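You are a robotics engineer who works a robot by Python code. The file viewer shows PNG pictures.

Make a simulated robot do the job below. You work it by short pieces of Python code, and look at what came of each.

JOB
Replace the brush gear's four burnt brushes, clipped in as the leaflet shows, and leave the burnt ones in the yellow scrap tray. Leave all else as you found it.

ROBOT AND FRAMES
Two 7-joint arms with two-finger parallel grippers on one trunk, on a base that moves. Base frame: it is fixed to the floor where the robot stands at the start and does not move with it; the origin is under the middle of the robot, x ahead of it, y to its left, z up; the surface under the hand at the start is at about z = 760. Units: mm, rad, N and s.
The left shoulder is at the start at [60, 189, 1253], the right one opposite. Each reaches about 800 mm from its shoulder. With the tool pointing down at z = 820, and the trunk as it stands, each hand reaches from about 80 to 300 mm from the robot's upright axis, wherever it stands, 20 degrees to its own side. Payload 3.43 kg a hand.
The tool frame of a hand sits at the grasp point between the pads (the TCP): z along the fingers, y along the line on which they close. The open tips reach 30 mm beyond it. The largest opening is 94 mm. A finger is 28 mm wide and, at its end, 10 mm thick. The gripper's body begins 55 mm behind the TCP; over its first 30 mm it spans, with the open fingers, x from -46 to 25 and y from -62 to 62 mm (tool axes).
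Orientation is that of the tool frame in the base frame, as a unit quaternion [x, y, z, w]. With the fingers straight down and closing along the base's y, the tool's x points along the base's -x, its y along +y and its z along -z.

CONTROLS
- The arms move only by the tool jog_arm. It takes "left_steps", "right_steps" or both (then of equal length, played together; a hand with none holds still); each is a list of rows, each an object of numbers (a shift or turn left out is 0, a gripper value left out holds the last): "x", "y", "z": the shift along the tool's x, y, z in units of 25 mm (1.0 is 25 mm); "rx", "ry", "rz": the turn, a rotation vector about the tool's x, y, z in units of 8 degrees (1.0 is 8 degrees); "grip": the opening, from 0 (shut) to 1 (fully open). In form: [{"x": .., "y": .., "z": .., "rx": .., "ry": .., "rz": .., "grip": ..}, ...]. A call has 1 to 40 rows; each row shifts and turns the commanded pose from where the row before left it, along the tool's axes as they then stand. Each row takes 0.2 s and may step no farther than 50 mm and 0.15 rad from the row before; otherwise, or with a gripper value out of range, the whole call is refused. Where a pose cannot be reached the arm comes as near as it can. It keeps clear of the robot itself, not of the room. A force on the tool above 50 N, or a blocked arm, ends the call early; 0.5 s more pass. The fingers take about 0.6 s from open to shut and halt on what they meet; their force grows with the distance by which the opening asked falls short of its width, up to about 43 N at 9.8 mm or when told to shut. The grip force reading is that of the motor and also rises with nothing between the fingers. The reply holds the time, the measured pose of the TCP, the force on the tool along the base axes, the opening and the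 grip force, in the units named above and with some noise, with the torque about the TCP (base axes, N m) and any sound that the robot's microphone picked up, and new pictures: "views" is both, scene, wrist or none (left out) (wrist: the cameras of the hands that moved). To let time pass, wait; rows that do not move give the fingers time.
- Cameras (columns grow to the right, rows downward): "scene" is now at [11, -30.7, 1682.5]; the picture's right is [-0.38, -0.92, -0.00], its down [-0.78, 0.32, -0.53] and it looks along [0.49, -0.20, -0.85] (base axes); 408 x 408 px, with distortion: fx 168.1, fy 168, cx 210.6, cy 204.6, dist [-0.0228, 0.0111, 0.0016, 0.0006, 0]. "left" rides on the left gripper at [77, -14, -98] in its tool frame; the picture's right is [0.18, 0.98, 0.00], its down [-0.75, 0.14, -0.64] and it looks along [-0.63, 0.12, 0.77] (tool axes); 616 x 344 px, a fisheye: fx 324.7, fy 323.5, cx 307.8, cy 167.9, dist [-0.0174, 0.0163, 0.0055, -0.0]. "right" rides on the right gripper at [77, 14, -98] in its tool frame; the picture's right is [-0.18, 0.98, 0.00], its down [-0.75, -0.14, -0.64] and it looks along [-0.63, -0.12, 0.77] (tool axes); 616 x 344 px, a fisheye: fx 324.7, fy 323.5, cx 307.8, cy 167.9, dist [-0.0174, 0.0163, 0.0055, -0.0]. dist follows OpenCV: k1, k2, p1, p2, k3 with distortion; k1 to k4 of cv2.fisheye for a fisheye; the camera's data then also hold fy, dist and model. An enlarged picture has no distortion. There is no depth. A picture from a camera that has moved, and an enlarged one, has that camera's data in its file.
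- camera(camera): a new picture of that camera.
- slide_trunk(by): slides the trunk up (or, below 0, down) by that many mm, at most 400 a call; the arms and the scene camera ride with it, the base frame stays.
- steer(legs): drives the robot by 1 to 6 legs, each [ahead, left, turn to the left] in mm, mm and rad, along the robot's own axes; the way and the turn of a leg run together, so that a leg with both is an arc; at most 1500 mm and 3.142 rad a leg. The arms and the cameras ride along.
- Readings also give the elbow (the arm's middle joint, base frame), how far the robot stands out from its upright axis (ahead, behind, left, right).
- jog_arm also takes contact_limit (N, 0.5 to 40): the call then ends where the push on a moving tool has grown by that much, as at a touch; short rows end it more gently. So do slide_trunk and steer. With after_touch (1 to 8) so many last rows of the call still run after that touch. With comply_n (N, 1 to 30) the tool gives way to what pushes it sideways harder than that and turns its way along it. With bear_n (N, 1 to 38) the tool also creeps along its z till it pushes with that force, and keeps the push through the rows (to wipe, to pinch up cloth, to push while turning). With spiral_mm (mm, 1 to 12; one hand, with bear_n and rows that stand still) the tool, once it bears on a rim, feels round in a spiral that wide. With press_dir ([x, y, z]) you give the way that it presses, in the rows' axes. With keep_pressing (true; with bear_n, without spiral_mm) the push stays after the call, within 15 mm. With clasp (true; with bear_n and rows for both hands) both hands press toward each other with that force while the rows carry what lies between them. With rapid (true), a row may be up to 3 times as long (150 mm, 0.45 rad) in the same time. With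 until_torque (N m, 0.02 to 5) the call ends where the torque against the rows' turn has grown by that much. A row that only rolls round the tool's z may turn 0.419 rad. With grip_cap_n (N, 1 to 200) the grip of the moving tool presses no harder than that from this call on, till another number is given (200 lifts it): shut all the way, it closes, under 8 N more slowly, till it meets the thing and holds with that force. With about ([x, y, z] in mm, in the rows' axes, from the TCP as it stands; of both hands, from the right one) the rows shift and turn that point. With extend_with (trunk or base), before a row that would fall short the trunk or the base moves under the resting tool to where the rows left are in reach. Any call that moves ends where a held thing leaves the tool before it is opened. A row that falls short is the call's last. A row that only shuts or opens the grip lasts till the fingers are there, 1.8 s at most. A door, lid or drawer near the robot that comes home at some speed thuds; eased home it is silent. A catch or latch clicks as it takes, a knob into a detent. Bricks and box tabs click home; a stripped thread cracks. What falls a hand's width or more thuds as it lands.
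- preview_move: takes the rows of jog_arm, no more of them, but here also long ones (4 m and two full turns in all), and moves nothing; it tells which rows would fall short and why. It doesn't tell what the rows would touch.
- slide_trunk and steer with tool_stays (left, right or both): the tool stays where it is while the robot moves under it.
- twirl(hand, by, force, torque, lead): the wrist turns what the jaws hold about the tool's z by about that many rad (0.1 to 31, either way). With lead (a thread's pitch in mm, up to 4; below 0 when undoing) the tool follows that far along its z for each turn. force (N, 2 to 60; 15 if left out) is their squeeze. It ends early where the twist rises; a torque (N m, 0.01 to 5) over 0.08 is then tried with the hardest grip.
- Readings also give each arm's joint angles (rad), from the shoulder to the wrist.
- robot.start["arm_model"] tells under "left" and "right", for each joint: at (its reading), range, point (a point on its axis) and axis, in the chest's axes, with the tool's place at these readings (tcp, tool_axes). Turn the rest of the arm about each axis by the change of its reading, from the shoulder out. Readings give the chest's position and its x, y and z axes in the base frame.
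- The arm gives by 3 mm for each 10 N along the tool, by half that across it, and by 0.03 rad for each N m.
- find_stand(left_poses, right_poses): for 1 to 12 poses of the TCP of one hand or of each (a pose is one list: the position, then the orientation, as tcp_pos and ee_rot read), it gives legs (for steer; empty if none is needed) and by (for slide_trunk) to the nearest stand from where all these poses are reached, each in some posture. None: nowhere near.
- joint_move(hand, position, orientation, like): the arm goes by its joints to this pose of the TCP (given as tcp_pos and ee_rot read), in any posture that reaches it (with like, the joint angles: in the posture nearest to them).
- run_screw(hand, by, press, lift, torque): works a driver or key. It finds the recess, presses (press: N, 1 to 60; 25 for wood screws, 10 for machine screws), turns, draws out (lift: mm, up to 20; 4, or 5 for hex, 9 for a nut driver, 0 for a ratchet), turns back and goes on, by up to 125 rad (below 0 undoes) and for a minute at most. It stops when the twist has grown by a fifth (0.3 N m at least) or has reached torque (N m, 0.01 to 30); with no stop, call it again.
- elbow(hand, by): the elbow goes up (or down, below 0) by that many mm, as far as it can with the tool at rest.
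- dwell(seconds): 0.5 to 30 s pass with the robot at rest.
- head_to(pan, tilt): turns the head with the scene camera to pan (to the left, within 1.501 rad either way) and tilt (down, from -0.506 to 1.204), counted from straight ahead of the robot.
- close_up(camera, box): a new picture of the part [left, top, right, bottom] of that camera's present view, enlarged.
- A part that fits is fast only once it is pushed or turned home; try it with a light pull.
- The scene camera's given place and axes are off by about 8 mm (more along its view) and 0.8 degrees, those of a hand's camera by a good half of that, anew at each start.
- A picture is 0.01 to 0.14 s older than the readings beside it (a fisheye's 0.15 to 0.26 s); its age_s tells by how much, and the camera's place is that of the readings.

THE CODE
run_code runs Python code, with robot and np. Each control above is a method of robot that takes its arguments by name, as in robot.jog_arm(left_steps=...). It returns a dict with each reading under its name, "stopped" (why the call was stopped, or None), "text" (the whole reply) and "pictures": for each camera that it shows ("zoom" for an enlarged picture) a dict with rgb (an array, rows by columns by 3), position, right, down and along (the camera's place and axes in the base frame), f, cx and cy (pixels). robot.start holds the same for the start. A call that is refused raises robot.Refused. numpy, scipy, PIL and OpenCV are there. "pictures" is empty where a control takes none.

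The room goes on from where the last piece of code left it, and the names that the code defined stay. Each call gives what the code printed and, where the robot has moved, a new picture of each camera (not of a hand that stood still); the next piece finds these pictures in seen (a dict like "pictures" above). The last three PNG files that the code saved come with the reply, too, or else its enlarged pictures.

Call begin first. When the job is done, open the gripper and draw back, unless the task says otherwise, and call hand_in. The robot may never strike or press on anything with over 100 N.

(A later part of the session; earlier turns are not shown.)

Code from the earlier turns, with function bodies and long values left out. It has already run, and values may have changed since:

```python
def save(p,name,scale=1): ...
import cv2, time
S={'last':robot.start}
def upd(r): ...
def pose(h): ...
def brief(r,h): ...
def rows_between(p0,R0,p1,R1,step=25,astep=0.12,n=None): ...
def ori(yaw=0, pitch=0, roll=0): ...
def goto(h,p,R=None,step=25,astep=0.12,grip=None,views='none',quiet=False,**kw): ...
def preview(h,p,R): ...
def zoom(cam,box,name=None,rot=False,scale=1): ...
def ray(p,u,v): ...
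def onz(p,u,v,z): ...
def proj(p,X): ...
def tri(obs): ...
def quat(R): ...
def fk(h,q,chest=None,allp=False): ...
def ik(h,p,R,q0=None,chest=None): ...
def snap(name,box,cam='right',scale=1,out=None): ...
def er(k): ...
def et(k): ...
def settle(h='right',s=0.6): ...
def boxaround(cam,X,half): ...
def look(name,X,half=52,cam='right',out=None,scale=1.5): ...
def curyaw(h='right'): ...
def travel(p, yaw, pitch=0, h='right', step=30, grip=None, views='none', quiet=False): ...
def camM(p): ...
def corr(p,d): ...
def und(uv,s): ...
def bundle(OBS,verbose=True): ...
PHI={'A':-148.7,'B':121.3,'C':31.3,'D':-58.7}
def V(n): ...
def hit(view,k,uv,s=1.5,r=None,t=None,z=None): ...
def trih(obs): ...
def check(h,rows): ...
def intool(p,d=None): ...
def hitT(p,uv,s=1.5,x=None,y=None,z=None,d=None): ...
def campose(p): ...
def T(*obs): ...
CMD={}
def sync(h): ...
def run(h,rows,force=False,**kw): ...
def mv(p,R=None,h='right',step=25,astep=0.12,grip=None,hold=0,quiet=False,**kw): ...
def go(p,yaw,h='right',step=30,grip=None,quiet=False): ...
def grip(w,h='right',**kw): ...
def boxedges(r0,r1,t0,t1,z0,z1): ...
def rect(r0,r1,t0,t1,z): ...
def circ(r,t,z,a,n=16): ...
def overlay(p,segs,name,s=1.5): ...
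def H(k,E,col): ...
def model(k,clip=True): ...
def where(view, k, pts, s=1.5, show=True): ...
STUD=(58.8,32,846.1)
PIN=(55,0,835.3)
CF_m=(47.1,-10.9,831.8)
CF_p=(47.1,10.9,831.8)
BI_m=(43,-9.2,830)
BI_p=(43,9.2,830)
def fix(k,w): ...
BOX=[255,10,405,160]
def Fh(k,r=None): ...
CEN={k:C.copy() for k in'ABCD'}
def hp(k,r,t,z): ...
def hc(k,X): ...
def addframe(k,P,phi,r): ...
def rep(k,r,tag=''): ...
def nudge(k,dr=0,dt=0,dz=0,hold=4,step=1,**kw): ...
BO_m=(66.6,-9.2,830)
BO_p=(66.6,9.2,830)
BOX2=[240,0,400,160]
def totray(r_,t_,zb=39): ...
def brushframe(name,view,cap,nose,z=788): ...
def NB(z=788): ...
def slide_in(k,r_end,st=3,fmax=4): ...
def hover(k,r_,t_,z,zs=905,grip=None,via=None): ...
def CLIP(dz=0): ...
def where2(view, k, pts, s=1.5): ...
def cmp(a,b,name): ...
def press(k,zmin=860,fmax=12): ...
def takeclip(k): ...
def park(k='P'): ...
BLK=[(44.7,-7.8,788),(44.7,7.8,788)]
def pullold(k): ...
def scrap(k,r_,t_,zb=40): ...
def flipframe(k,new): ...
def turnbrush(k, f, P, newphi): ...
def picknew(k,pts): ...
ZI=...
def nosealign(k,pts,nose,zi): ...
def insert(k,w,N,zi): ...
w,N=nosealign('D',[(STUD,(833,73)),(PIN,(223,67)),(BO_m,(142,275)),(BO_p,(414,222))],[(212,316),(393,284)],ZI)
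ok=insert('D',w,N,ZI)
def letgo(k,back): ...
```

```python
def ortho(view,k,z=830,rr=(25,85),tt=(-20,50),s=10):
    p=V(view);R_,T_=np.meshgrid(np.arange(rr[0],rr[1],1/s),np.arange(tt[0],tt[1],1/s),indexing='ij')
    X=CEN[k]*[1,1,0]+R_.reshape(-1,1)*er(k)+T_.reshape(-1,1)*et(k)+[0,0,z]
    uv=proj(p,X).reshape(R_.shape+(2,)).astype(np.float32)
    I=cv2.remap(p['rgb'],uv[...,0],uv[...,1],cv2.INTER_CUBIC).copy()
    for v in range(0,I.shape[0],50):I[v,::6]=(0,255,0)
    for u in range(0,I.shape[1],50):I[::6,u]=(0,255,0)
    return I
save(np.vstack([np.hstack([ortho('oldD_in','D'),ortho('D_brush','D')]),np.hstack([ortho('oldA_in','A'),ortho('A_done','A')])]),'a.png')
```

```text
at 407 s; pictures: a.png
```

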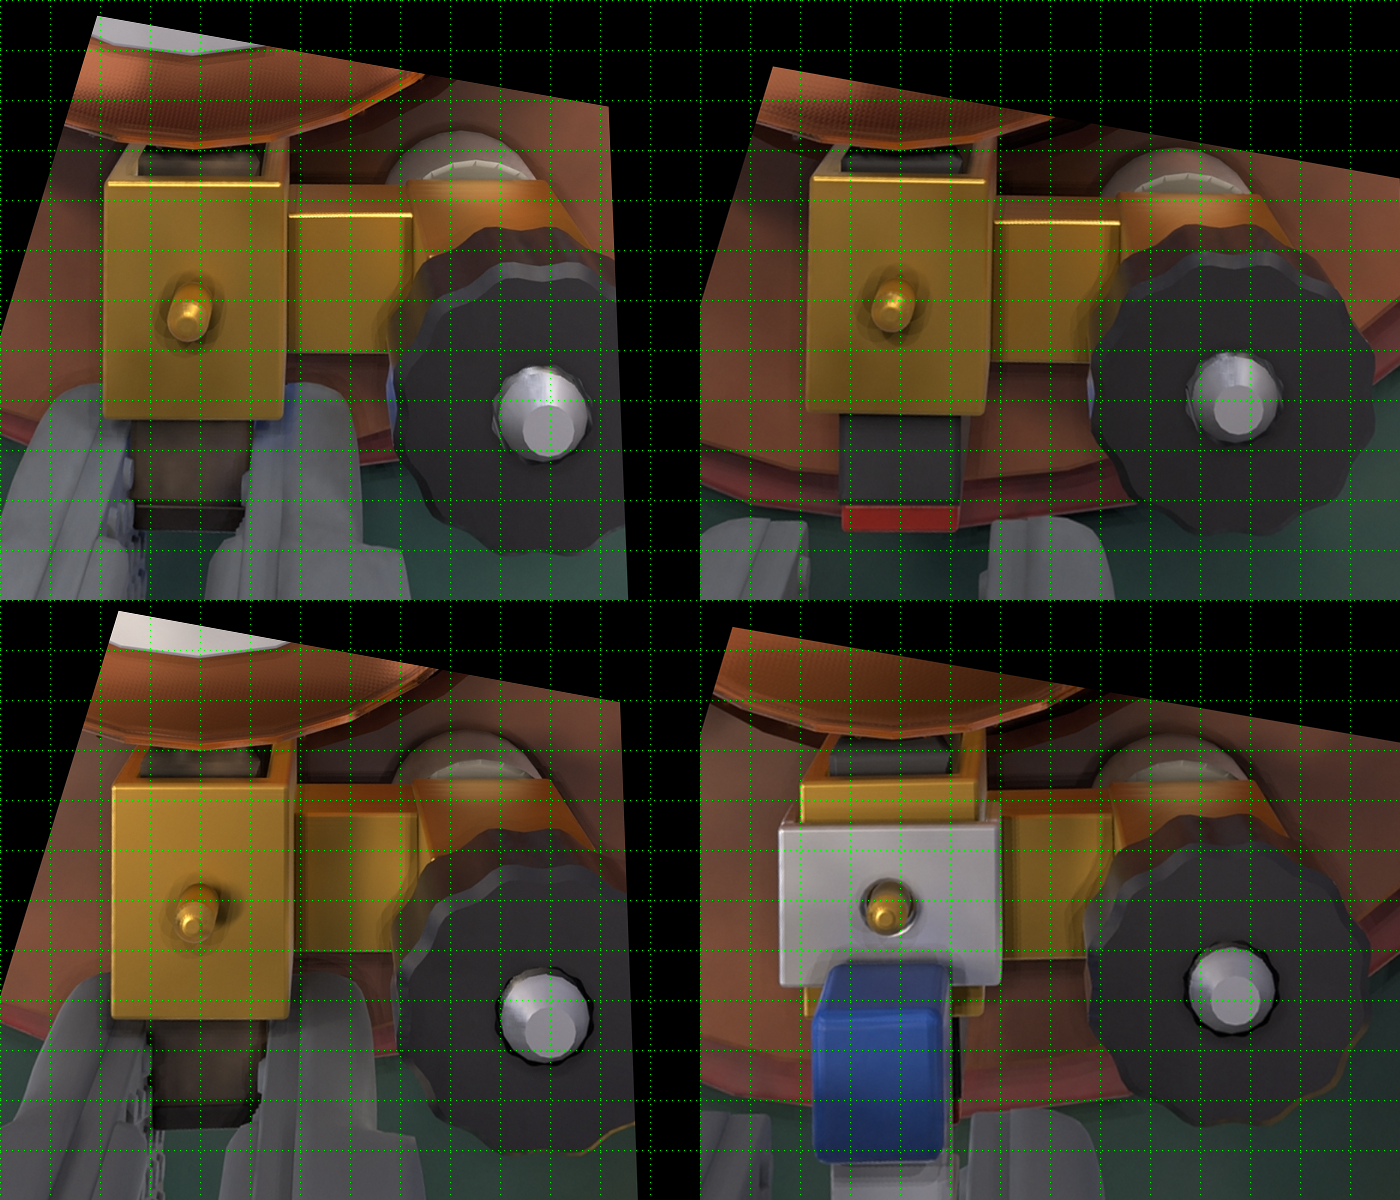

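```python
def regripclip(pts):
    where2('t','K',list(zip(CLIP(-41.1),pts)))
    mv(hp('K',78.4,0,838),ori(PHI['K']),step=4,hold=1,quiet=True)
    r=mv(hp('K',78.4,0,822.9),step=3,hold=3,quiet=True,contact_limit=3);rep('K',r)
    if r['stopped']:return False
    r=grip(0)
    if not 10<r['right_grip_width']<12:return False
    mv(CMD['right'][0]+[0,0,25],step=5,quiet=True)
    return True
if regripclip([(128,244),(391,192),(172,421),(419,378),(285,669),(406,651)]):
    hover('D',79,0,882,zs=915)
    snap('t',BOX,out='a.png',scale=1.5)
```

```text
TCP in K [ 79.85   0.3  845.34] phi -103.78 dyaw 0.02 res [-0.8 -1.2  0.6 -0.1 -0.6  1.   0.4  0.3 -0.5  0.8  1.  -0.3] rot err mrad [-1.94 -3.22  1.14]
 cmd [ 78.4  -0.  822.9] read [ 78.3   -0.38 822.9 ] F [-0.1 -0.2  0.1] T [-0.   -0.03  0.  ] w 18.3  
t 410.6 right pos [569.1, -40.0, 823.1] q [0.785, 0.62, 0.0, -0.004] F [0.4, 0.4, 0.8] T [-0.02, -0.01, -0.02] w 10.9 ff 43.3 stop None
 cmd [ 79.   0. 882.] read [ 81.06  -1.71 882.1 ] F [-0.4  0.5  0. ] T [-0.01  0.03  0.02] w 10.9
at 420 s; pictures: scene, right, a.png
```

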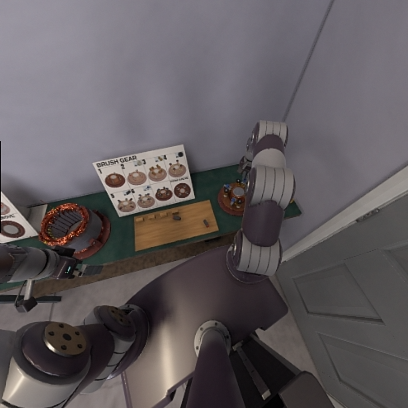

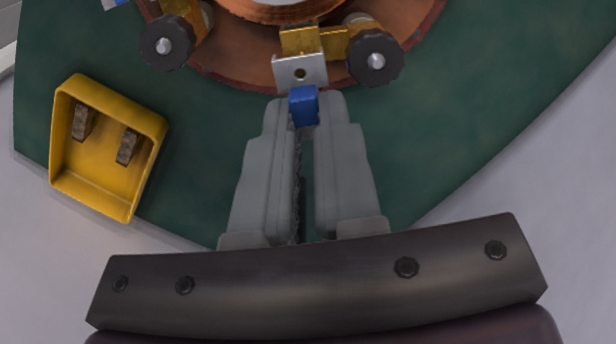

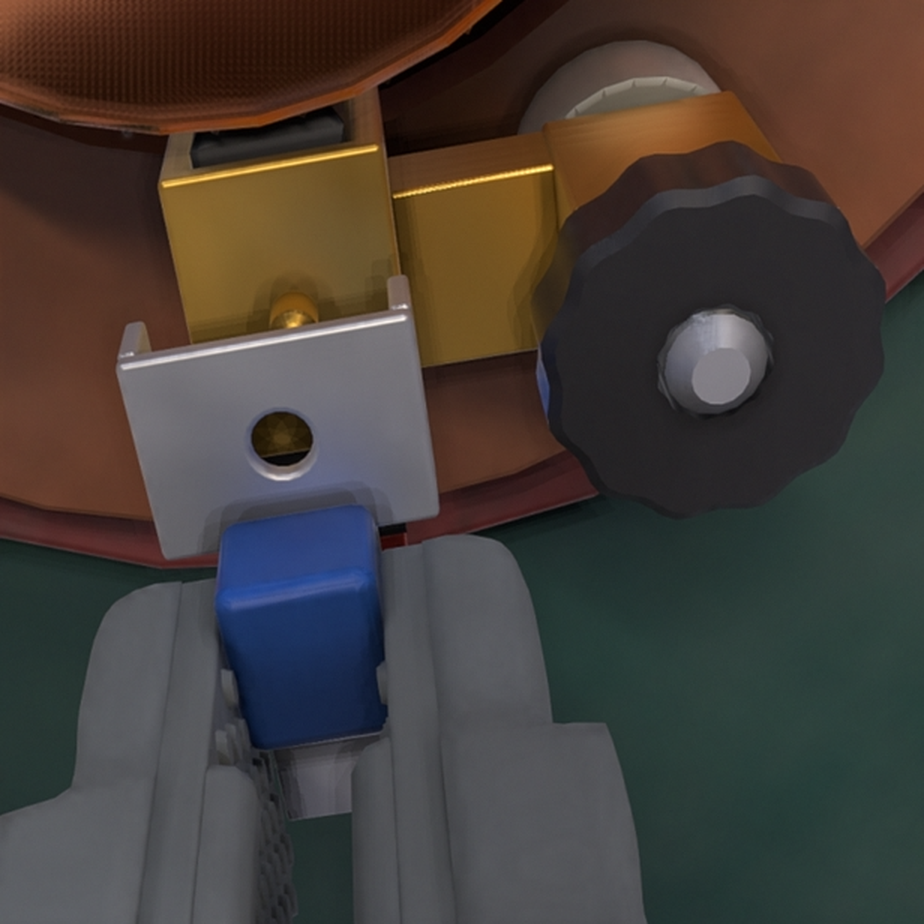

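```python
def clipalign(k,box,clip,zto):
    w,q=where('t',k,list(zip([BI_m,BI_p],box)))
    Cc=[hit(q,k,uv,z=w[2]-32.4) for uv in clip];M=np.mean(Cc,0);print('clip front',Cc)
    fix(k,w)
    tgt=(w[0]-(M[0]-47.1),w[1]-M[1])
    r=mv(hp(k,*tgt,w[2]-1),step=1.5,hold=2,quiet=True);rep(k,r)
    if zto<w[2]-1.5:
        r=mv(hp(k,*tgt,zto),step=1.5,hold=3,quiet=True,contact_limit=3);rep(k,r)
    return r
# check on the seated reference
w,q=where('clipD_ref','D',[(BI_m,(127,297)),(BI_p,(376,249))]);print([hit(q,'D',uv,z=w[2]-32.4) for uv in[(111,365),(410,304)]])
clipalign('D',[(159,185),(384,145)],[(117,367),(413,308)],872.5)
snap('t',BOX,out='a.png',scale=1.5)
```

```text
TCP in D [ 77.92  -0.08 864.75] cmd [ 79.   0. 882.] read [ 77.57  -0.52 864.3 ] cam [ 77.09   0.92 864.38] res [-1.1 -0.2  0.9  0.7] rot err mrad [-2.54 -0.15 -0.34]
[array([ 46.83, -11.04, 832.35]), array([ 46.34,  10.95, 832.35])]
TCP in D [ 80.09  -1.62 882.37] cmd [ 79.   0. 882.] read [ 81.06  -1.71 882.1 ] cam [ 79.65  -2.03 882.09] res [-1.8  1.5  1.9 -1.5] rot err mrad [-1.43 -2.77  1.39]
clip front [array([ 49.25, -12.16, 849.97]), array([ 48.89,   9.6 , 849.97])]
 cmd [ 78.12  -0.34 881.37] read [ 78.31  -0.27 881.  ] F [-0.1 -0.4 -1.3] T [-0.    0.01 -0.01] w 10.9  
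 cmd [ 78.12  -0.34 872.5 ] read [ 77.48  -1.05 873.5 ] F [ 0.5 -1.1 -1. ] T [-0.02 -0.01 -0.01] w 10.9
at 423 s; pictures: scene, right, a.png
```

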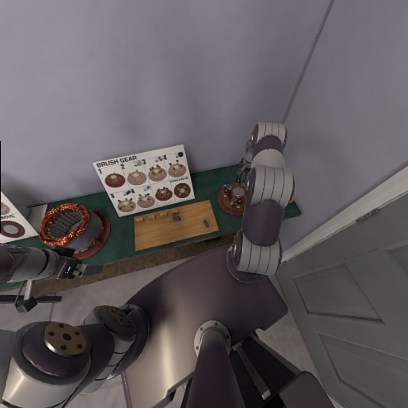

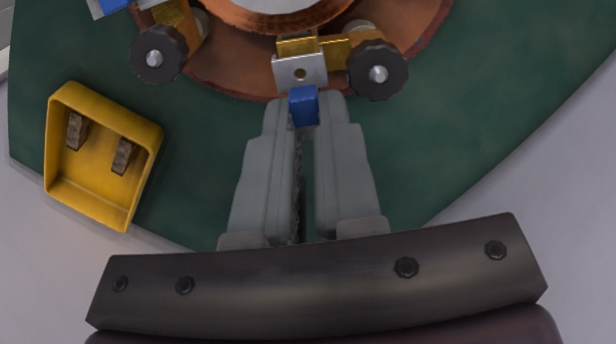

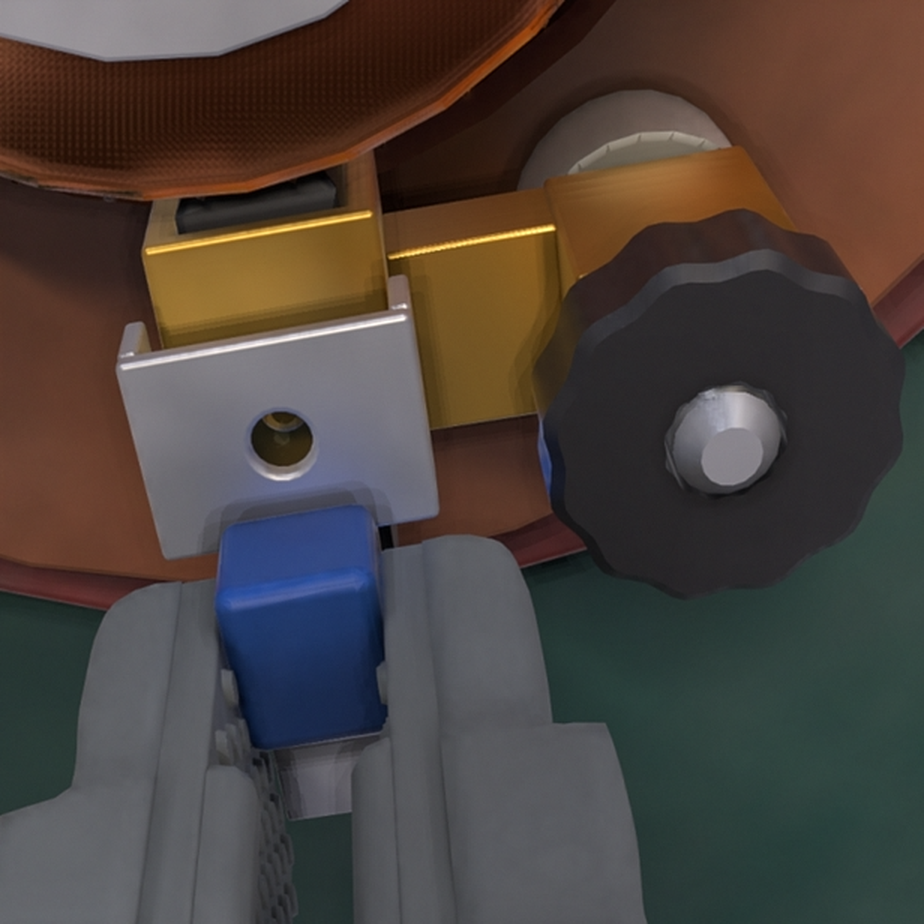

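```python
def clipalign(k,box,clip,zto):
    w,q=where('t',k,list(zip([BI_m,BI_p],box)))
    Cc=[hit(q,k,uv,z=w[2]-32.4) for uv in clip];M=np.mean(Cc,0);print('clip front',Cc)
    fix(k,w)
    tgt=(w[0]-(M[0]-46.75),w[1]-M[1])
    r=mv(hp(k,*tgt,w[2]-0.7),step=1.5,hold=2,quiet=True);rep(k,r)
    if zto<w[2]-1.5:
        r=mv(hp(k,*tgt,zto),step=1.5,hold=3,quiet=True,contact_limit=3);rep(k,r)
    return r
clipalign('D',[(141,252),(380,211)],[(117,367),(413,308)],872)
press('D',fmax=6)
snap('t',BOX,out='a.png',scale=1.5)
```

```text
TCP in D [ 77.99  -0.5  873.15] cmd [ 78.12  -0.34 872.5 ] read [ 77.48  -1.05 873.5 ] cam [ 78.26   1.16 872.36] res [-0.7  1.5  0.3 -1.2] rot err mrad [-1.21 -4.93 -0.13]
clip front [array([ 47.22, -11.08, 840.75]), array([ 46.82,  10.67, 840.75])]
 cmd [ 77.72  -0.29 872.45] read [ 77.82  -0.68 872.3 ] F [-0.1 -0.5  0. ] T [-0.01  0.03  0.02] w 10.9  
 cmd [ 77.72  -0.29 871.45] read [ 76.95   0.2  872.4 ] F [ 0.9  0.5 -0.4] T [-0.03 -0.01  0.01] w 10.9  
 cmd [ 77.72  -0.29 870.45] read [ 75.52  -1.39 870.4 ] F [ 0.3  0.4 -0.6] T [-0.04  0.01 -0.01] w 10.9  
 cmd [ 77.72  -0.29 869.45] read [ 76.33  -0.83 868.9 ] F [-0.3 -0.7  0.3] T [-0.01 -0.05  0.01] w 10.9  
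 cmd [ 77.72  -0.29 868.45] read [ 76.52  -0.71 868.5 ] F [ 0.  -0.5 -0.4] T [-0.03  0.02  0.  ] w 10.9  
 cmd [ 77.72  -0.29 867.45] read [ 76.78   0.3  868.5 ] F [-0.2 -0.5 -0.3] T [ 0.02 -0.01 -0.01] w 10.9  
 cmd [ 77.72  -0.29 866.45] read [ 77.    -0.88 865.7 ] F [ 1.1 -0.3  0.2] T [ 0.04  0.   -0.01] w 10.9  
 cmd [ 77.72  -0.29 865.45] read [ 77.05  -0.8  865.6 ] F [-0.9  0.5 -0.7] T [-0.04 -0.01  0.02] w 10.9  
 cmd [ 77.72  -0.29 864.45] read [ 76.14  -0.36 865.5 ] F [-0.7 -0.4  0.6] T [-0.04  0.16  0.02] w 10.9  ['heard: snap']
 cmd [ 77.72  -0.29 863.45] read [ 76.2   -0.28 865.5 ] F [-1.3 -0.2  3. ] T [-0.05  0.18  0.06] w 10.9  
 cmd [ 77.72  -0.29 862.45] read [ 76.33  -0.24 865.4 ] F [-2.4 -1.9  6.5] T [-0.01  0.27  0.07] w 10.9
at 433 s; pictures: scene, right, a.png
```

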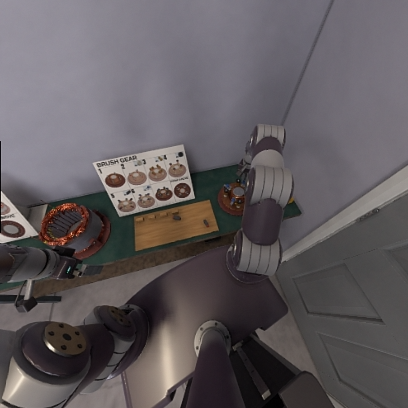

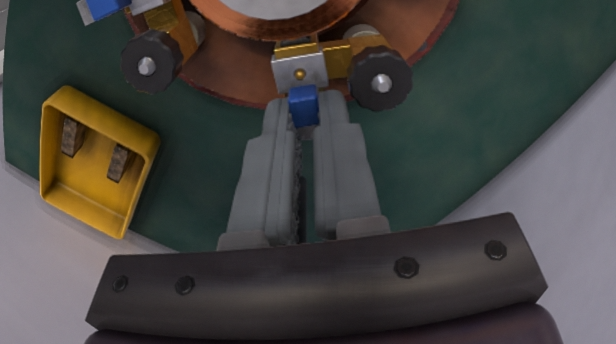

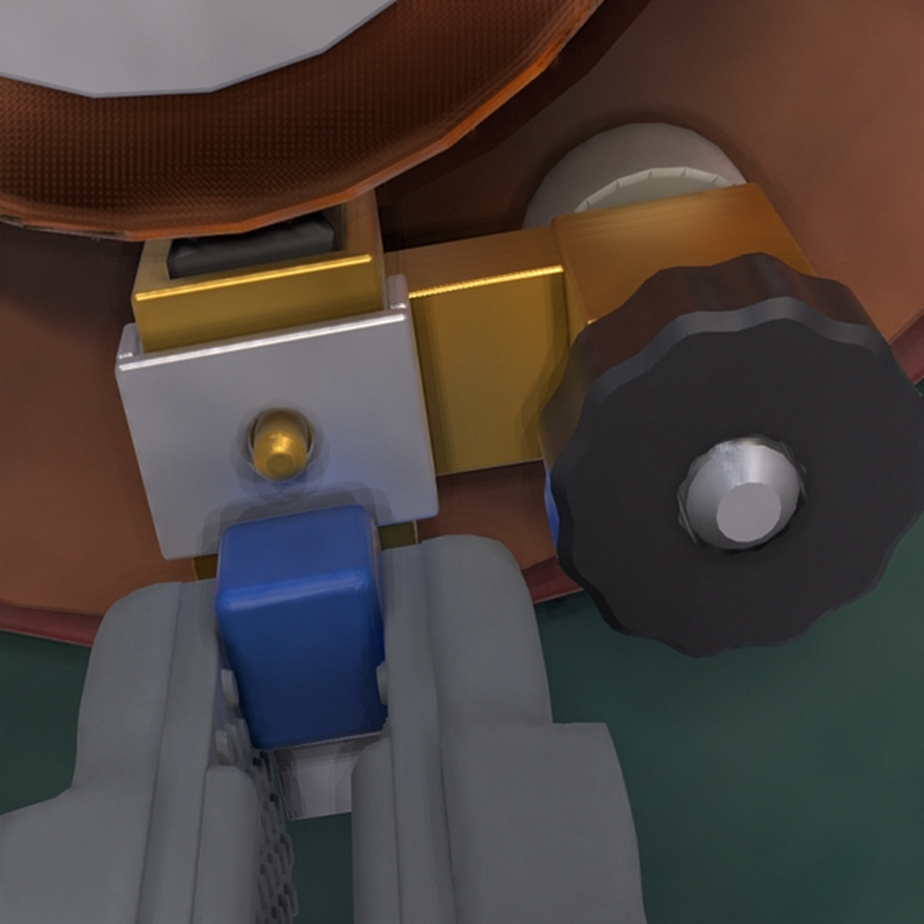

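```python
def finishclip(k,up=2.3):
    nudge(k,dz=up,hold=2)
    r=grip(15.5);rep(k,r)
    nudge(k,dz=18,step=3,hold=2)
    snap(k+'_done',BOX,out='b.png',scale=1.2)
finishclip('D')
hover('C',78.5,0,879,grip=16/94);print(S['last']['right_joint angles'])
snap('t',BOX,out='a.png',scale=1.5)
```

```text
cmd [ 77.72  -0.29 864.75] read [ 76.39  -0.16 865.5 ] F [-1.4 -1.4  0.8] T [-0.02  0.13  0.06] w 10.9  
t 435.2 right pos [518.2, -494.4, 864.2] q [0.49, 0.872, 0.001, -0.001] F [0.2, 0.4, 0.1] T [0.02, 0.04, -0.02] w 15.8 ff 0.1 stop None
 cmd [ 77.72  -0.29 864.75] read [ 77.83  -0.1  864.2 ] F [-0.2  0.4  0.1] T [-0.02  0.04 -0.02] w 15.8  
 cmd [ 77.72  -0.29 882.75] read [ 78.86  -0.14 882.3 ] F [ 0.2  0.2 -0.3] T [-0.    0.01  0.02] w 15.8  
 cmd [ 78.5   0.  879. ] read [ 78.98   0.26 880.7 ] F [-0.   0.4 -0.2] T [ 0.01 -0.01  0.01] w 15.8  
[0.436, 0.691, 0.607, 1.248, 0.005, 0.588, -0.993]
at 442 s; pictures: scene, right, b.png, a.png
```

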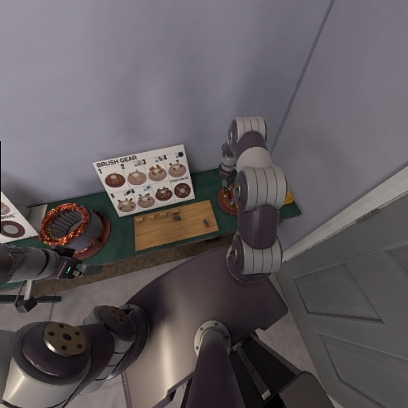

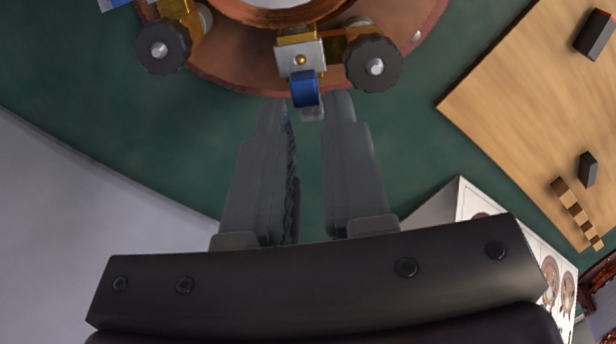

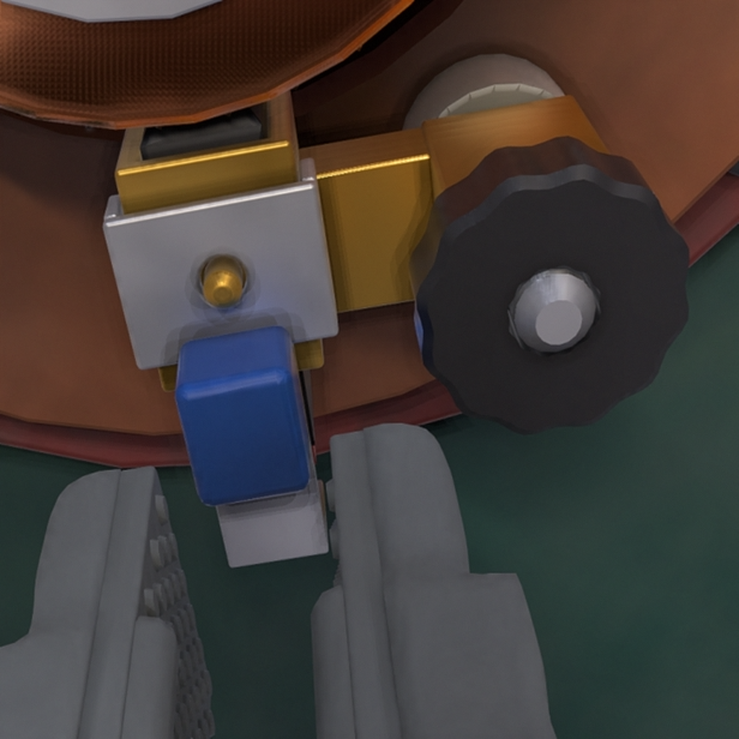

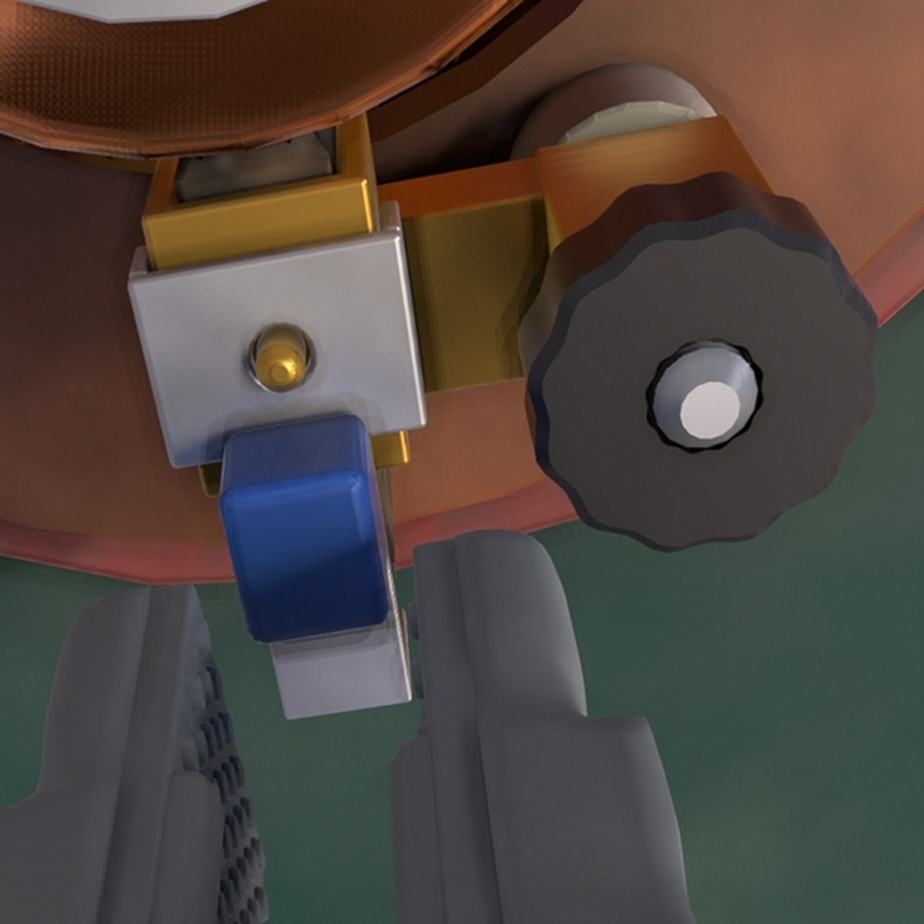

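```python
w,q=where('t','C',[(STUD,(710,410)),(PIN,(281,371)),(CF_m,(128,283)),(CF_p,(401,232)),(BI_m,(142,220)),(BI_p,(371,179))])
fix('C',w)
ok=takeclip('C');print(ok)
if ok:
    hover('P',78.5,0,840,zs=915,via=([520,-210,915],-35))
    snap('t',BOX,out='a.png',scale=1.5)
```

```text
TCP in C [ 78.39   0.27 880.09] cmd [ 78.5   0.  879. ] read [ 78.98   0.26 880.7 ] cam [ 79.06   0.28 879.59] res [ 0.3 -2.5  0.6  1.9  0.7  0.5  0.1  1.7 -1.8 -0.2 -0.  -1.5] rot err mrad [ 1.72 -6.03 -3.59]
 cmd [ 78.5  -0.1 864.5] read [ 78.01   1.55 864.3 ] F [-0.4  1.1  0. ] T [-0.02  0.03  0.01] w 15.8  
t 446.0 right pos [543.7, -385.9, 864.3] q [-0.271, 0.963, -0.001, 0.003] F [0.0, -0.8, 0.4] T [-0.04, 0.0, 0.0] w 10.7 ff 43.3 stop None
 cmd [ 78.5  -0.1 864.5] read [ 78.06   1.63 864.3 ] F [-0.4 -0.7  0.4] T [-0.03  0.02  0.  ] w 10.7  
 cmd [ 78.5  -0.1 866.5] read [ 77.97   1.69 864.4 ] F [-0.1  0.6 -5.2] T [-0.01 -0.05  0.03] w 10.7  
 cmd [ 78.5  -0.1 868.5] read [ 79.38  -0.81 868.7 ] F [-0.2 -0.8 -0.2] T [-0.02 -0.01 -0.02] w 10.7  ['heard: pop']
 cmd [ 78.5  -0.1 872.5] read [ 77.65  -0.58 872.8 ] F [0.3 0.9 0.1] T [0.   0.   0.02] w 10.7  
 cmd [ 78.5  -0.1 890.5] read [ 78.74   0.05 890.2 ] F [ 0.8 -0.4 -0.7] T [ 0.01 -0.01 -0.03] w 10.7  
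True
 cmd [ 78.5  -0.  840. ] read [ 77.65  -0.36 840.9 ] F [-0.8 -0.3  0.6] T [ 0.01 -0.04  0.  ] w 10.7
at 460 s; pictures: scene, right, b.png, a.png
```

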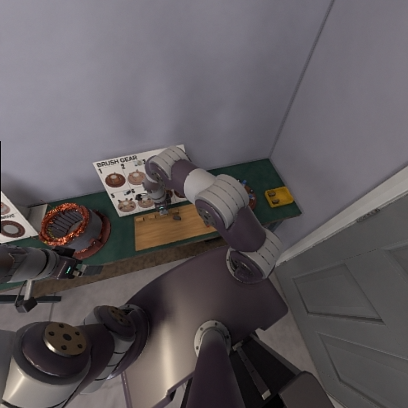

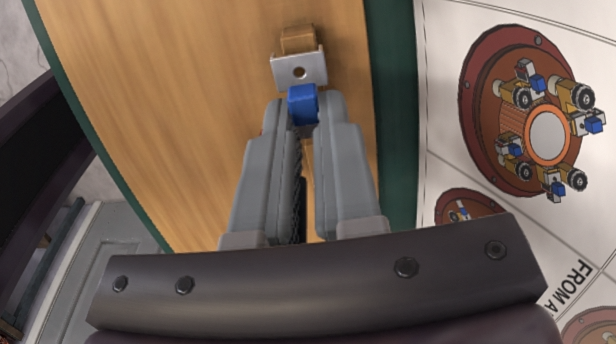

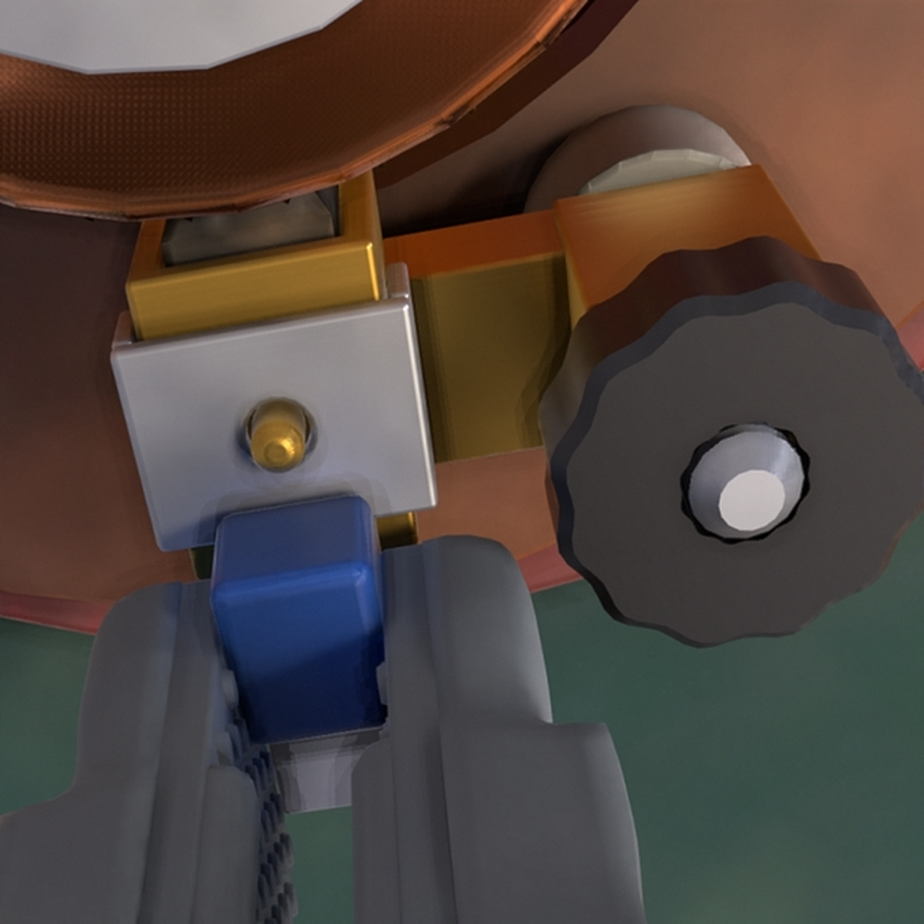

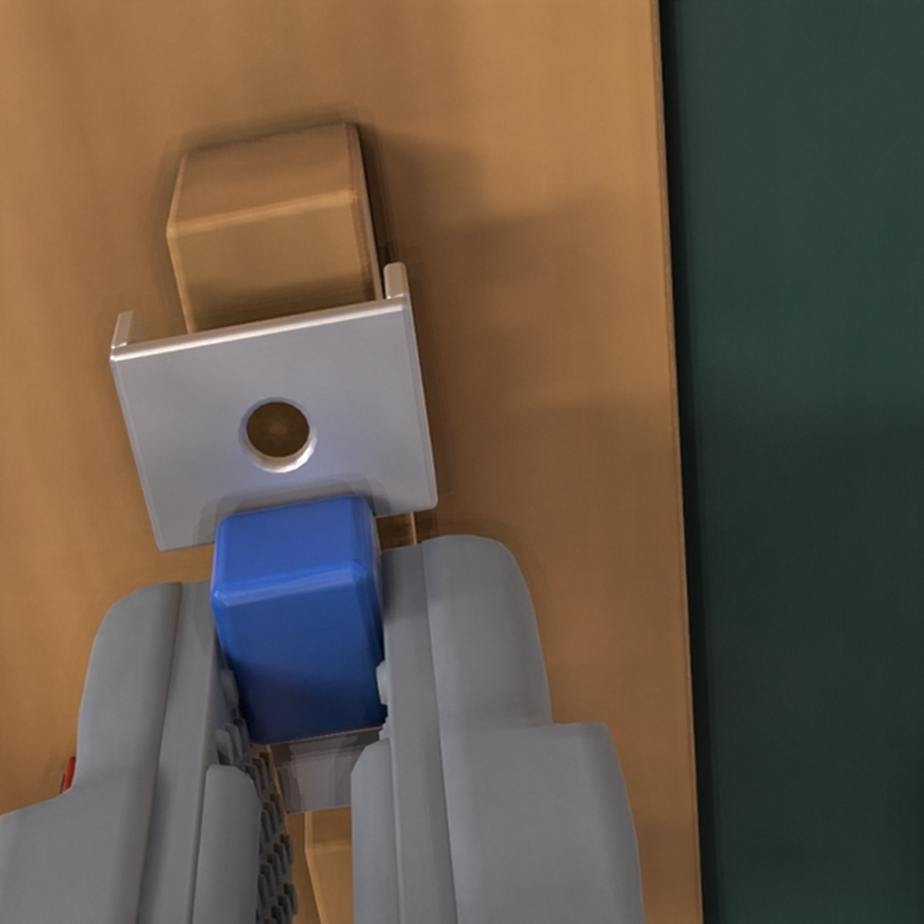

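```python
w,q=where('t','P',list(zip(BLK,[(166,232),(358,194)])))
fix('P',w)
if park():
    hover('C',83.5,0,868,zs=915,grip=15.5/94,via=([520,-210,915],-35))
    snap('t',BOX,out='a.png',scale=1.5)
```

```text
TCP in P [ 78.52  -0.09 840.76] cmd [ 78.5  -0.  840. ] read [ 77.65  -0.36 840.9 ] cam [ 78.33  -0.97 840.51] res [ 0.4 -0.7  0.1  0.9] rot err mrad [-3.16  3.21 -3.27]
 cmd [ 78.8   0.  825. ] read [ 79.52   0.82 824.6 ] F [-0.5 -0.6  0.7] T [-0.02  0.    0.02] w 10.7  
 cmd [ 78.8   0.  824.3] read [ 78.21   0.29 825.4 ] F [-0.1  0.6  0. ] T [-0.    0.02 -0.02] w 10.7  
 cmd [ 78.8   0.  823.6] read [ 77.63  -0.67 822.8 ] F [-0.1 -0.7  0. ] T [0.01 0.01 0.01] w 10.7  
 cmd [ 78.8   0.  822.9] read [ 79.47  -0.22 823.5 ] F [0.4 1.  1. ] T [ 0.01  0.03 -0.02] w 10.7  
 cmd [ 78.8   0.  822.2] read [ 77.85  -0.31 822.3 ] F [-0.8 -0.2  2.3] T [-0.02  0.03 -0.02] w 10.7  
 cmd [ 78.8   0.  822.6] read [ 77.85  -0.31 822.3 ] F [-0.4 -0.9  2.2] T [-0.03 -0.01 -0.01] w 10.7  
t 467.2 right pos [567.4, -39.2, 821.8] q [0.786, 0.618, 0.001, 0.0] F [0.4, 0.4, 0.5] T [0.04, 0.0, -0.02] w 17.9 ff 0.1 stop None
 cmd [ 83.5  -0.  868. ] read [ 83.8   -1.62 868.1 ] F [-0.4 -0.5  0.6] T [0.02 0.03 0.01] w 15.5
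at 477 s; pictures: scene, right, b.png, a.png
```

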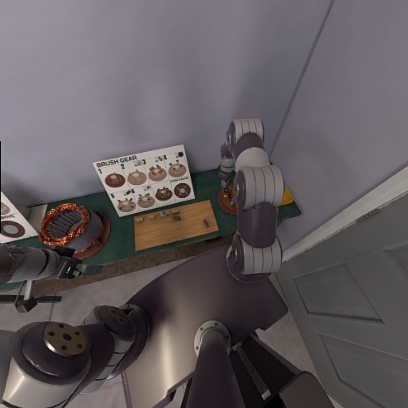

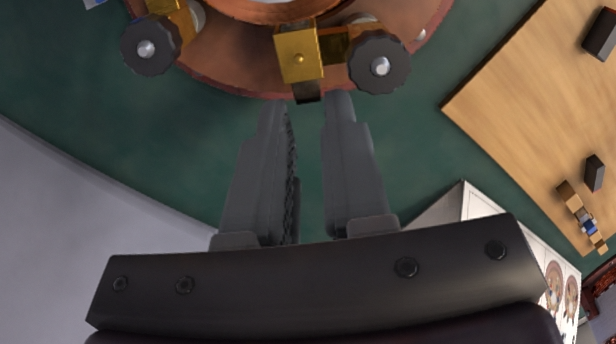

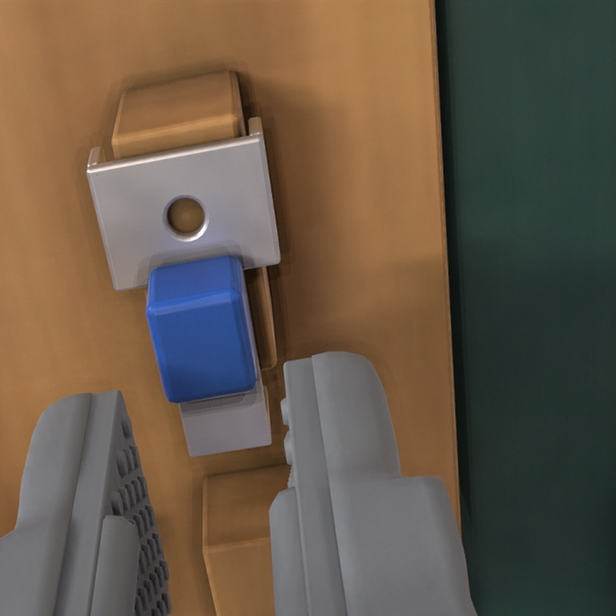

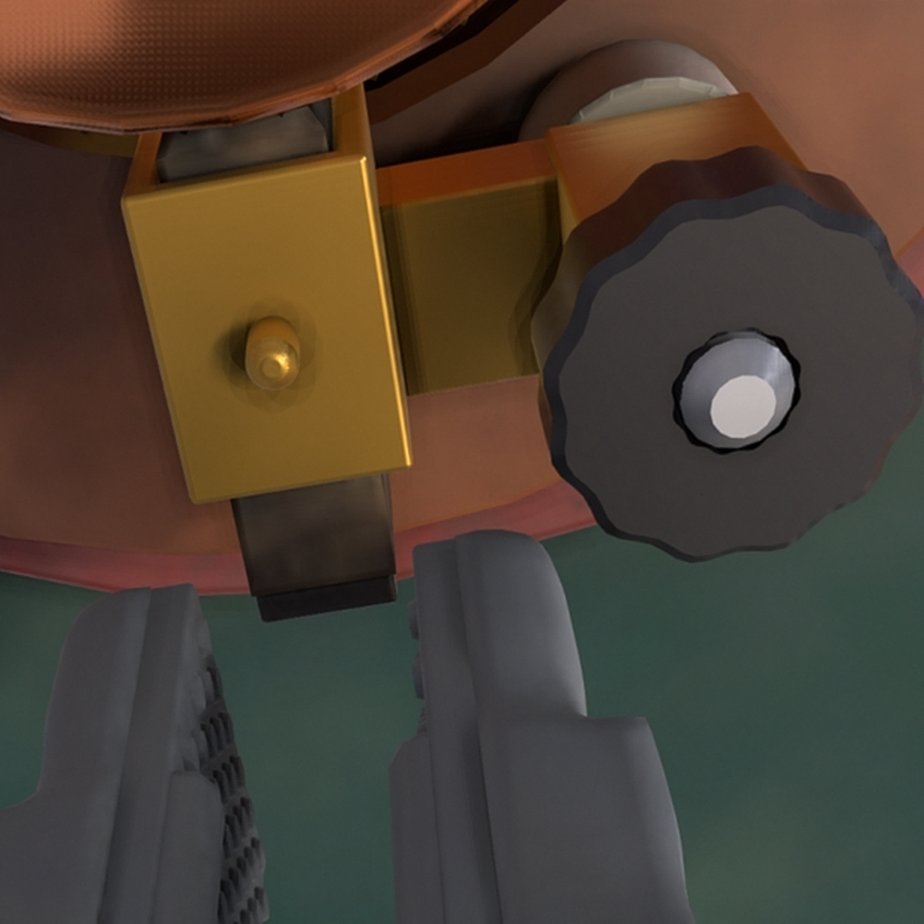

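```python
w,q=where('t','C',[(STUD,(743,407)),(PIN,(273,367)),(BI_m,(121,201)),(BI_p,(368,156)),(BO_m,(194,505)),(BO_p,(413,466))])
fix('C',w)
ok=pullold('C');print(ok)
```

```text
TCP in C [ 83.14  -0.38 869.01] cmd [ 83.5  -0.  868. ] read [ 83.8   -1.62 868.1 ] cam [ 83.28  -0.31 869.12] res [-0.3 -2.5  0.5  2.1 -2.   1.1  1.4 -0.7 -2.  -0.2  2.8  0.4] rot err mrad [-1.48 -0.53 -2.23]
 cmd [ 83.5  -0.2 847.3] read [ 83.24  -1.4  847.1 ] F [-0.4  0.3 -0.1] T [-0.01 -0.01 -0.03] w 15.5  
t 481.1 right pos [549.8, -385.4, 847.0] q [-0.272, 0.962, -0.001, -0.004] F [0.0, 0.4, 0.2] T [0.0, 0.0, -0.02] w 11.6 ff 43.3 stop None
 cmd [ 83.5  -0.2 847.3] read [ 83.53  -1.11 847.  ] F [0.2 0.3 0.2] T [ 0.    0.   -0.02] w 11.6  
 cmd [ 86.5  -0.2 847.3] read [ 87.41  -0.31 848.  ] F [0.2 1.4 0. ] T [ 0.01 -0.02  0.02] w 11.6  
 cmd [ 93.5    0.01 847.3 ] read [ 94.24  -0.24 846.9 ] F [ 0.1  1.1 -0.6] T [ 0.04  0.02 -0.02] w 11.6  
 cmd [103.5    0.01 847.3 ] read [105.13  -0.43 847.1 ] F [ 0.2 -0.1 -0.2] T [ 0.04  0.02 -0.02] w 11.6  
 cmd [115.5    0.01 847.3 ] read [115.93  -1.14 847.3 ] F [-0.2  0.  -0.2] T [ 0.01 -0.01  0.  ] w 11.6  
True
at 488 s; pictures: scene, right, b.png, a.png
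```

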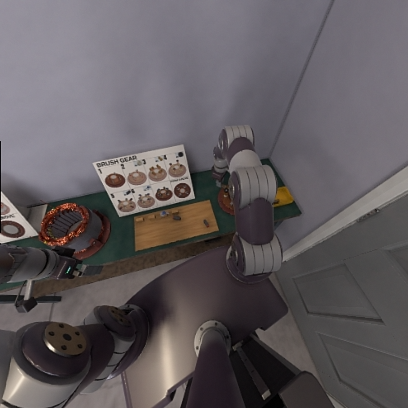

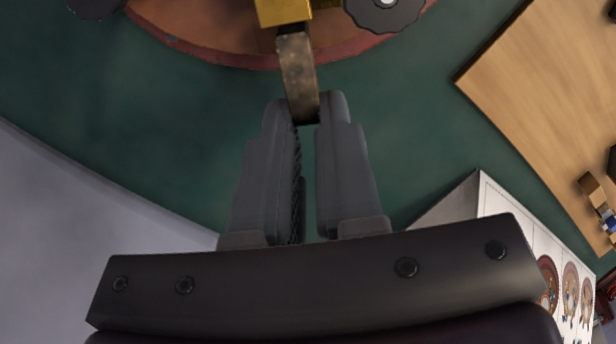

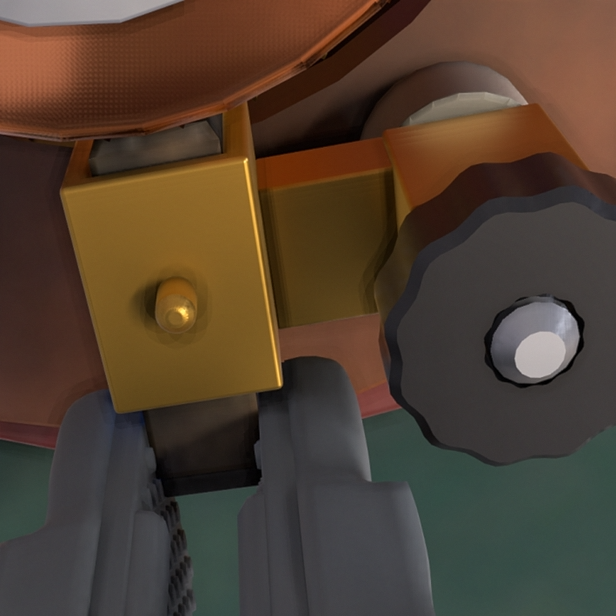

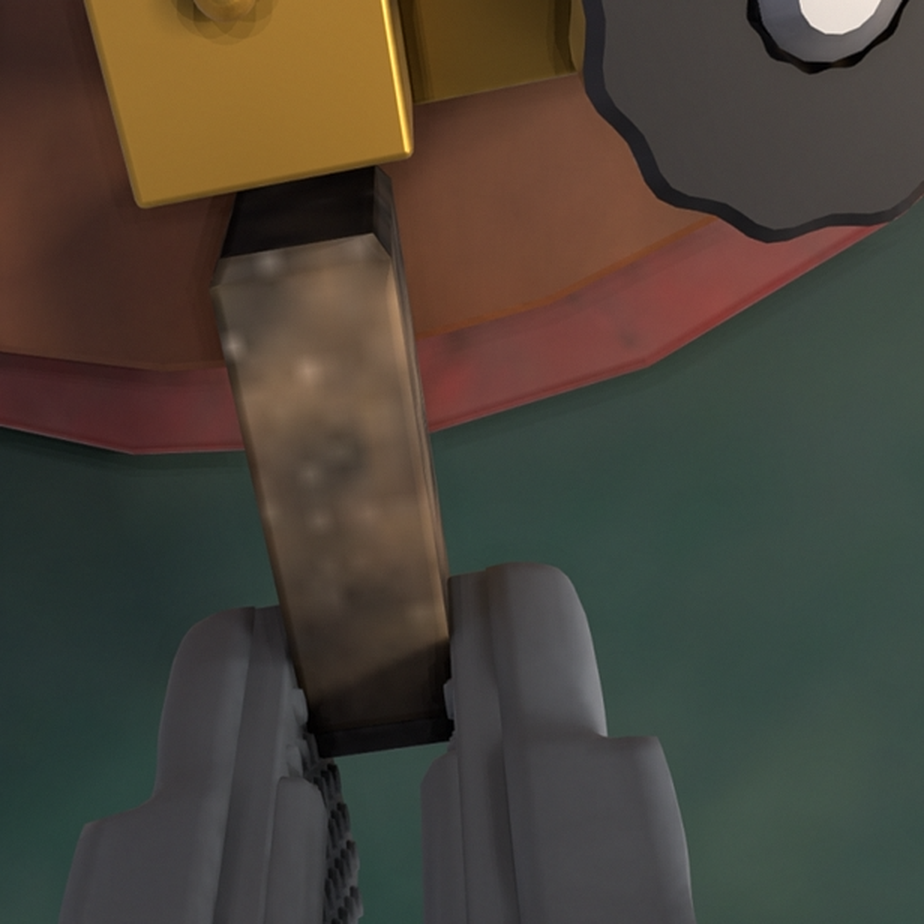

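```python
nudge('C',dr=3,dz=3,step=3,hold=0)
hover('T',3,-7.7,832,zs=915)
snap('t',[200,0,420,220])
overlay(V('t'),H('T',rect(-53.5,-13.5,-29.6,-17.4,783)+rect(-52.5,-12.5,17,29.2,783),(0,255,0)),'a.png')
```

```text
cmd [118.5    0.01 850.3 ] read [119.86   0.33 850.1 ] F [-0.4  0.3 -0.1] T [-0.    0.04  0.03] w 11.6  
 cmd [  3.   -7.7 832. ] read [  2.3   -7.46 832.  ] F [ 1.   0.2 -1.1] T [ 0.   -0.02 -0.01] w 11.6
at 497 s; pictures: scene, right, a.png
```

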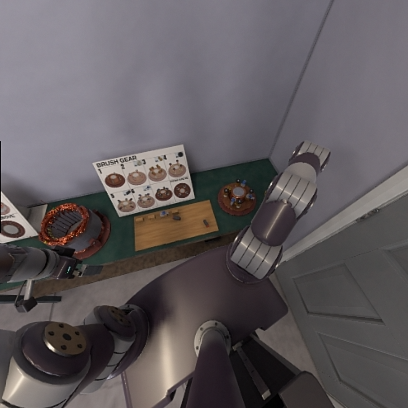

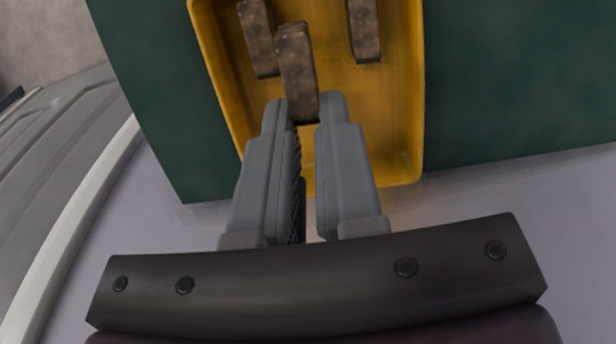

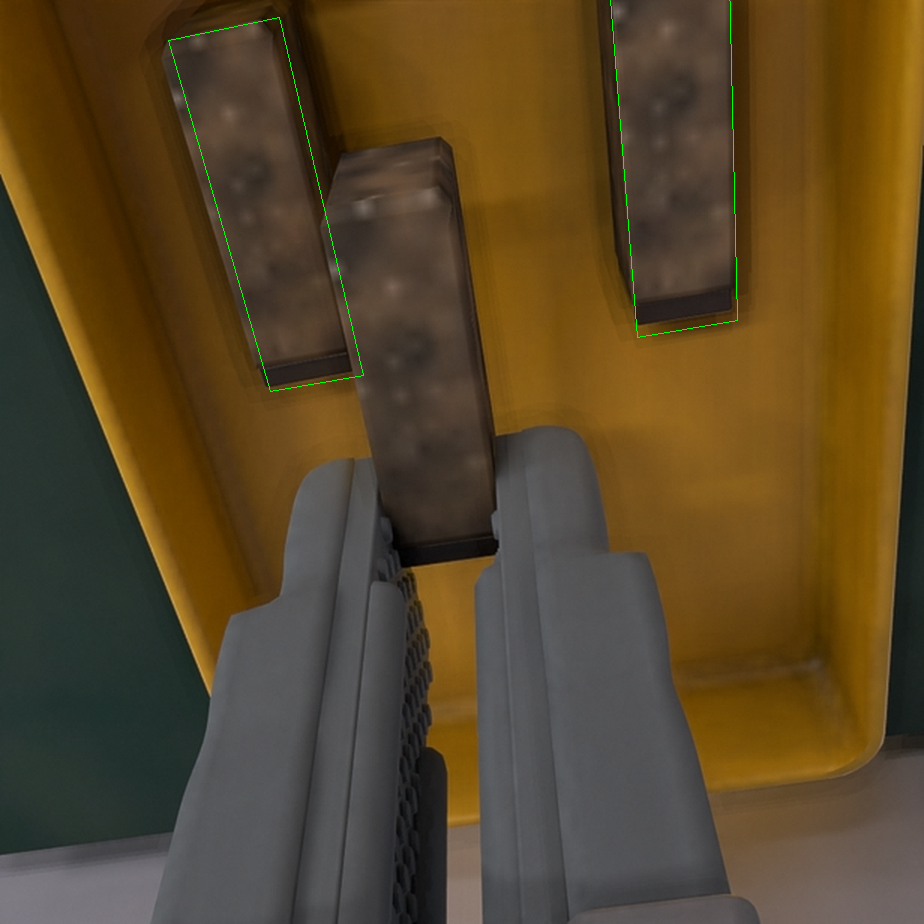

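```python
def setdown(r_,t_,zb=40):
    mv(hp('T',r_,t_,828),step=2,hold=1,quiet=True)
    r=mv(hp('T',r_,t_,760+zb),step=2,hold=2,contact_limit=2.5,quiet=True);rep('T',r)
    if r['right_tcp_pos'][2]>767+zb: return False
    grip(16)
    mv(CMD['right'][0]+[0,0,45],step=8,quiet=True,hold=1)
    snap('tray',[170,0,430,260],out='b.png',scale=1)
    return True
if setdown(3,-8.8):
    addframe('f',hp('n3',58,0,0),PHI['n3'],0)
    hover('f',0,0,832,zs=915,grip=18/94,via=([420,-330,915],-30));print(S['last']['right_joint angles'])
    snap('t',BOX2)
    overlay(V('t'),H('n3',rect(41.7,79.7,-6.15,6.15,788),(0,255,0))+H('f',rect(-14,14,-20,-9,788),(255,0,255)),'a.png')
```

```text
t 501.5 right pos [357.8, -639.5, 802.7] q [0.787, 0.617, 0.002, -0.001] F [0.2, -0.5, 1.3] T [-0.05, 0.03, -0.02] w 11.5 ff 42.5 stop stopped in row 15 (right hand): the force on the tool changed by as much as was asked; the commanded pose now lies on the row's line, as far along as the tool got
 cmd [  3.91  -9.26 803.05] read [  3.23  -9.5  802.7 ] F [0.4 0.3 1.3] T [-0.02 -0.06 -0.02] w 11.5 stopped in row 15 (right hand): the force on the tool changed by as much as was asked; the 
t 502.6 right pos [358.4, -640.2, 802.7] q [0.787, 0.617, 0.001, -0.002] F [0.5, -0.1, 0.6] T [0.02, 0.01, 0.01] w 16.2 ff 0.1 stop None
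 cmd [  0.   0. 832.] read [ -1.36  -0.79 832.2 ] F [-0.3 -0.2  1.3] T [ 0.04  0.02 -0.05] w 18.5  
[-0.309, 0.696, 0.688, 1.379, 0.002, 0.377, -0.59]
at 515 s; pictures: scene, right, b.png, a.png
```

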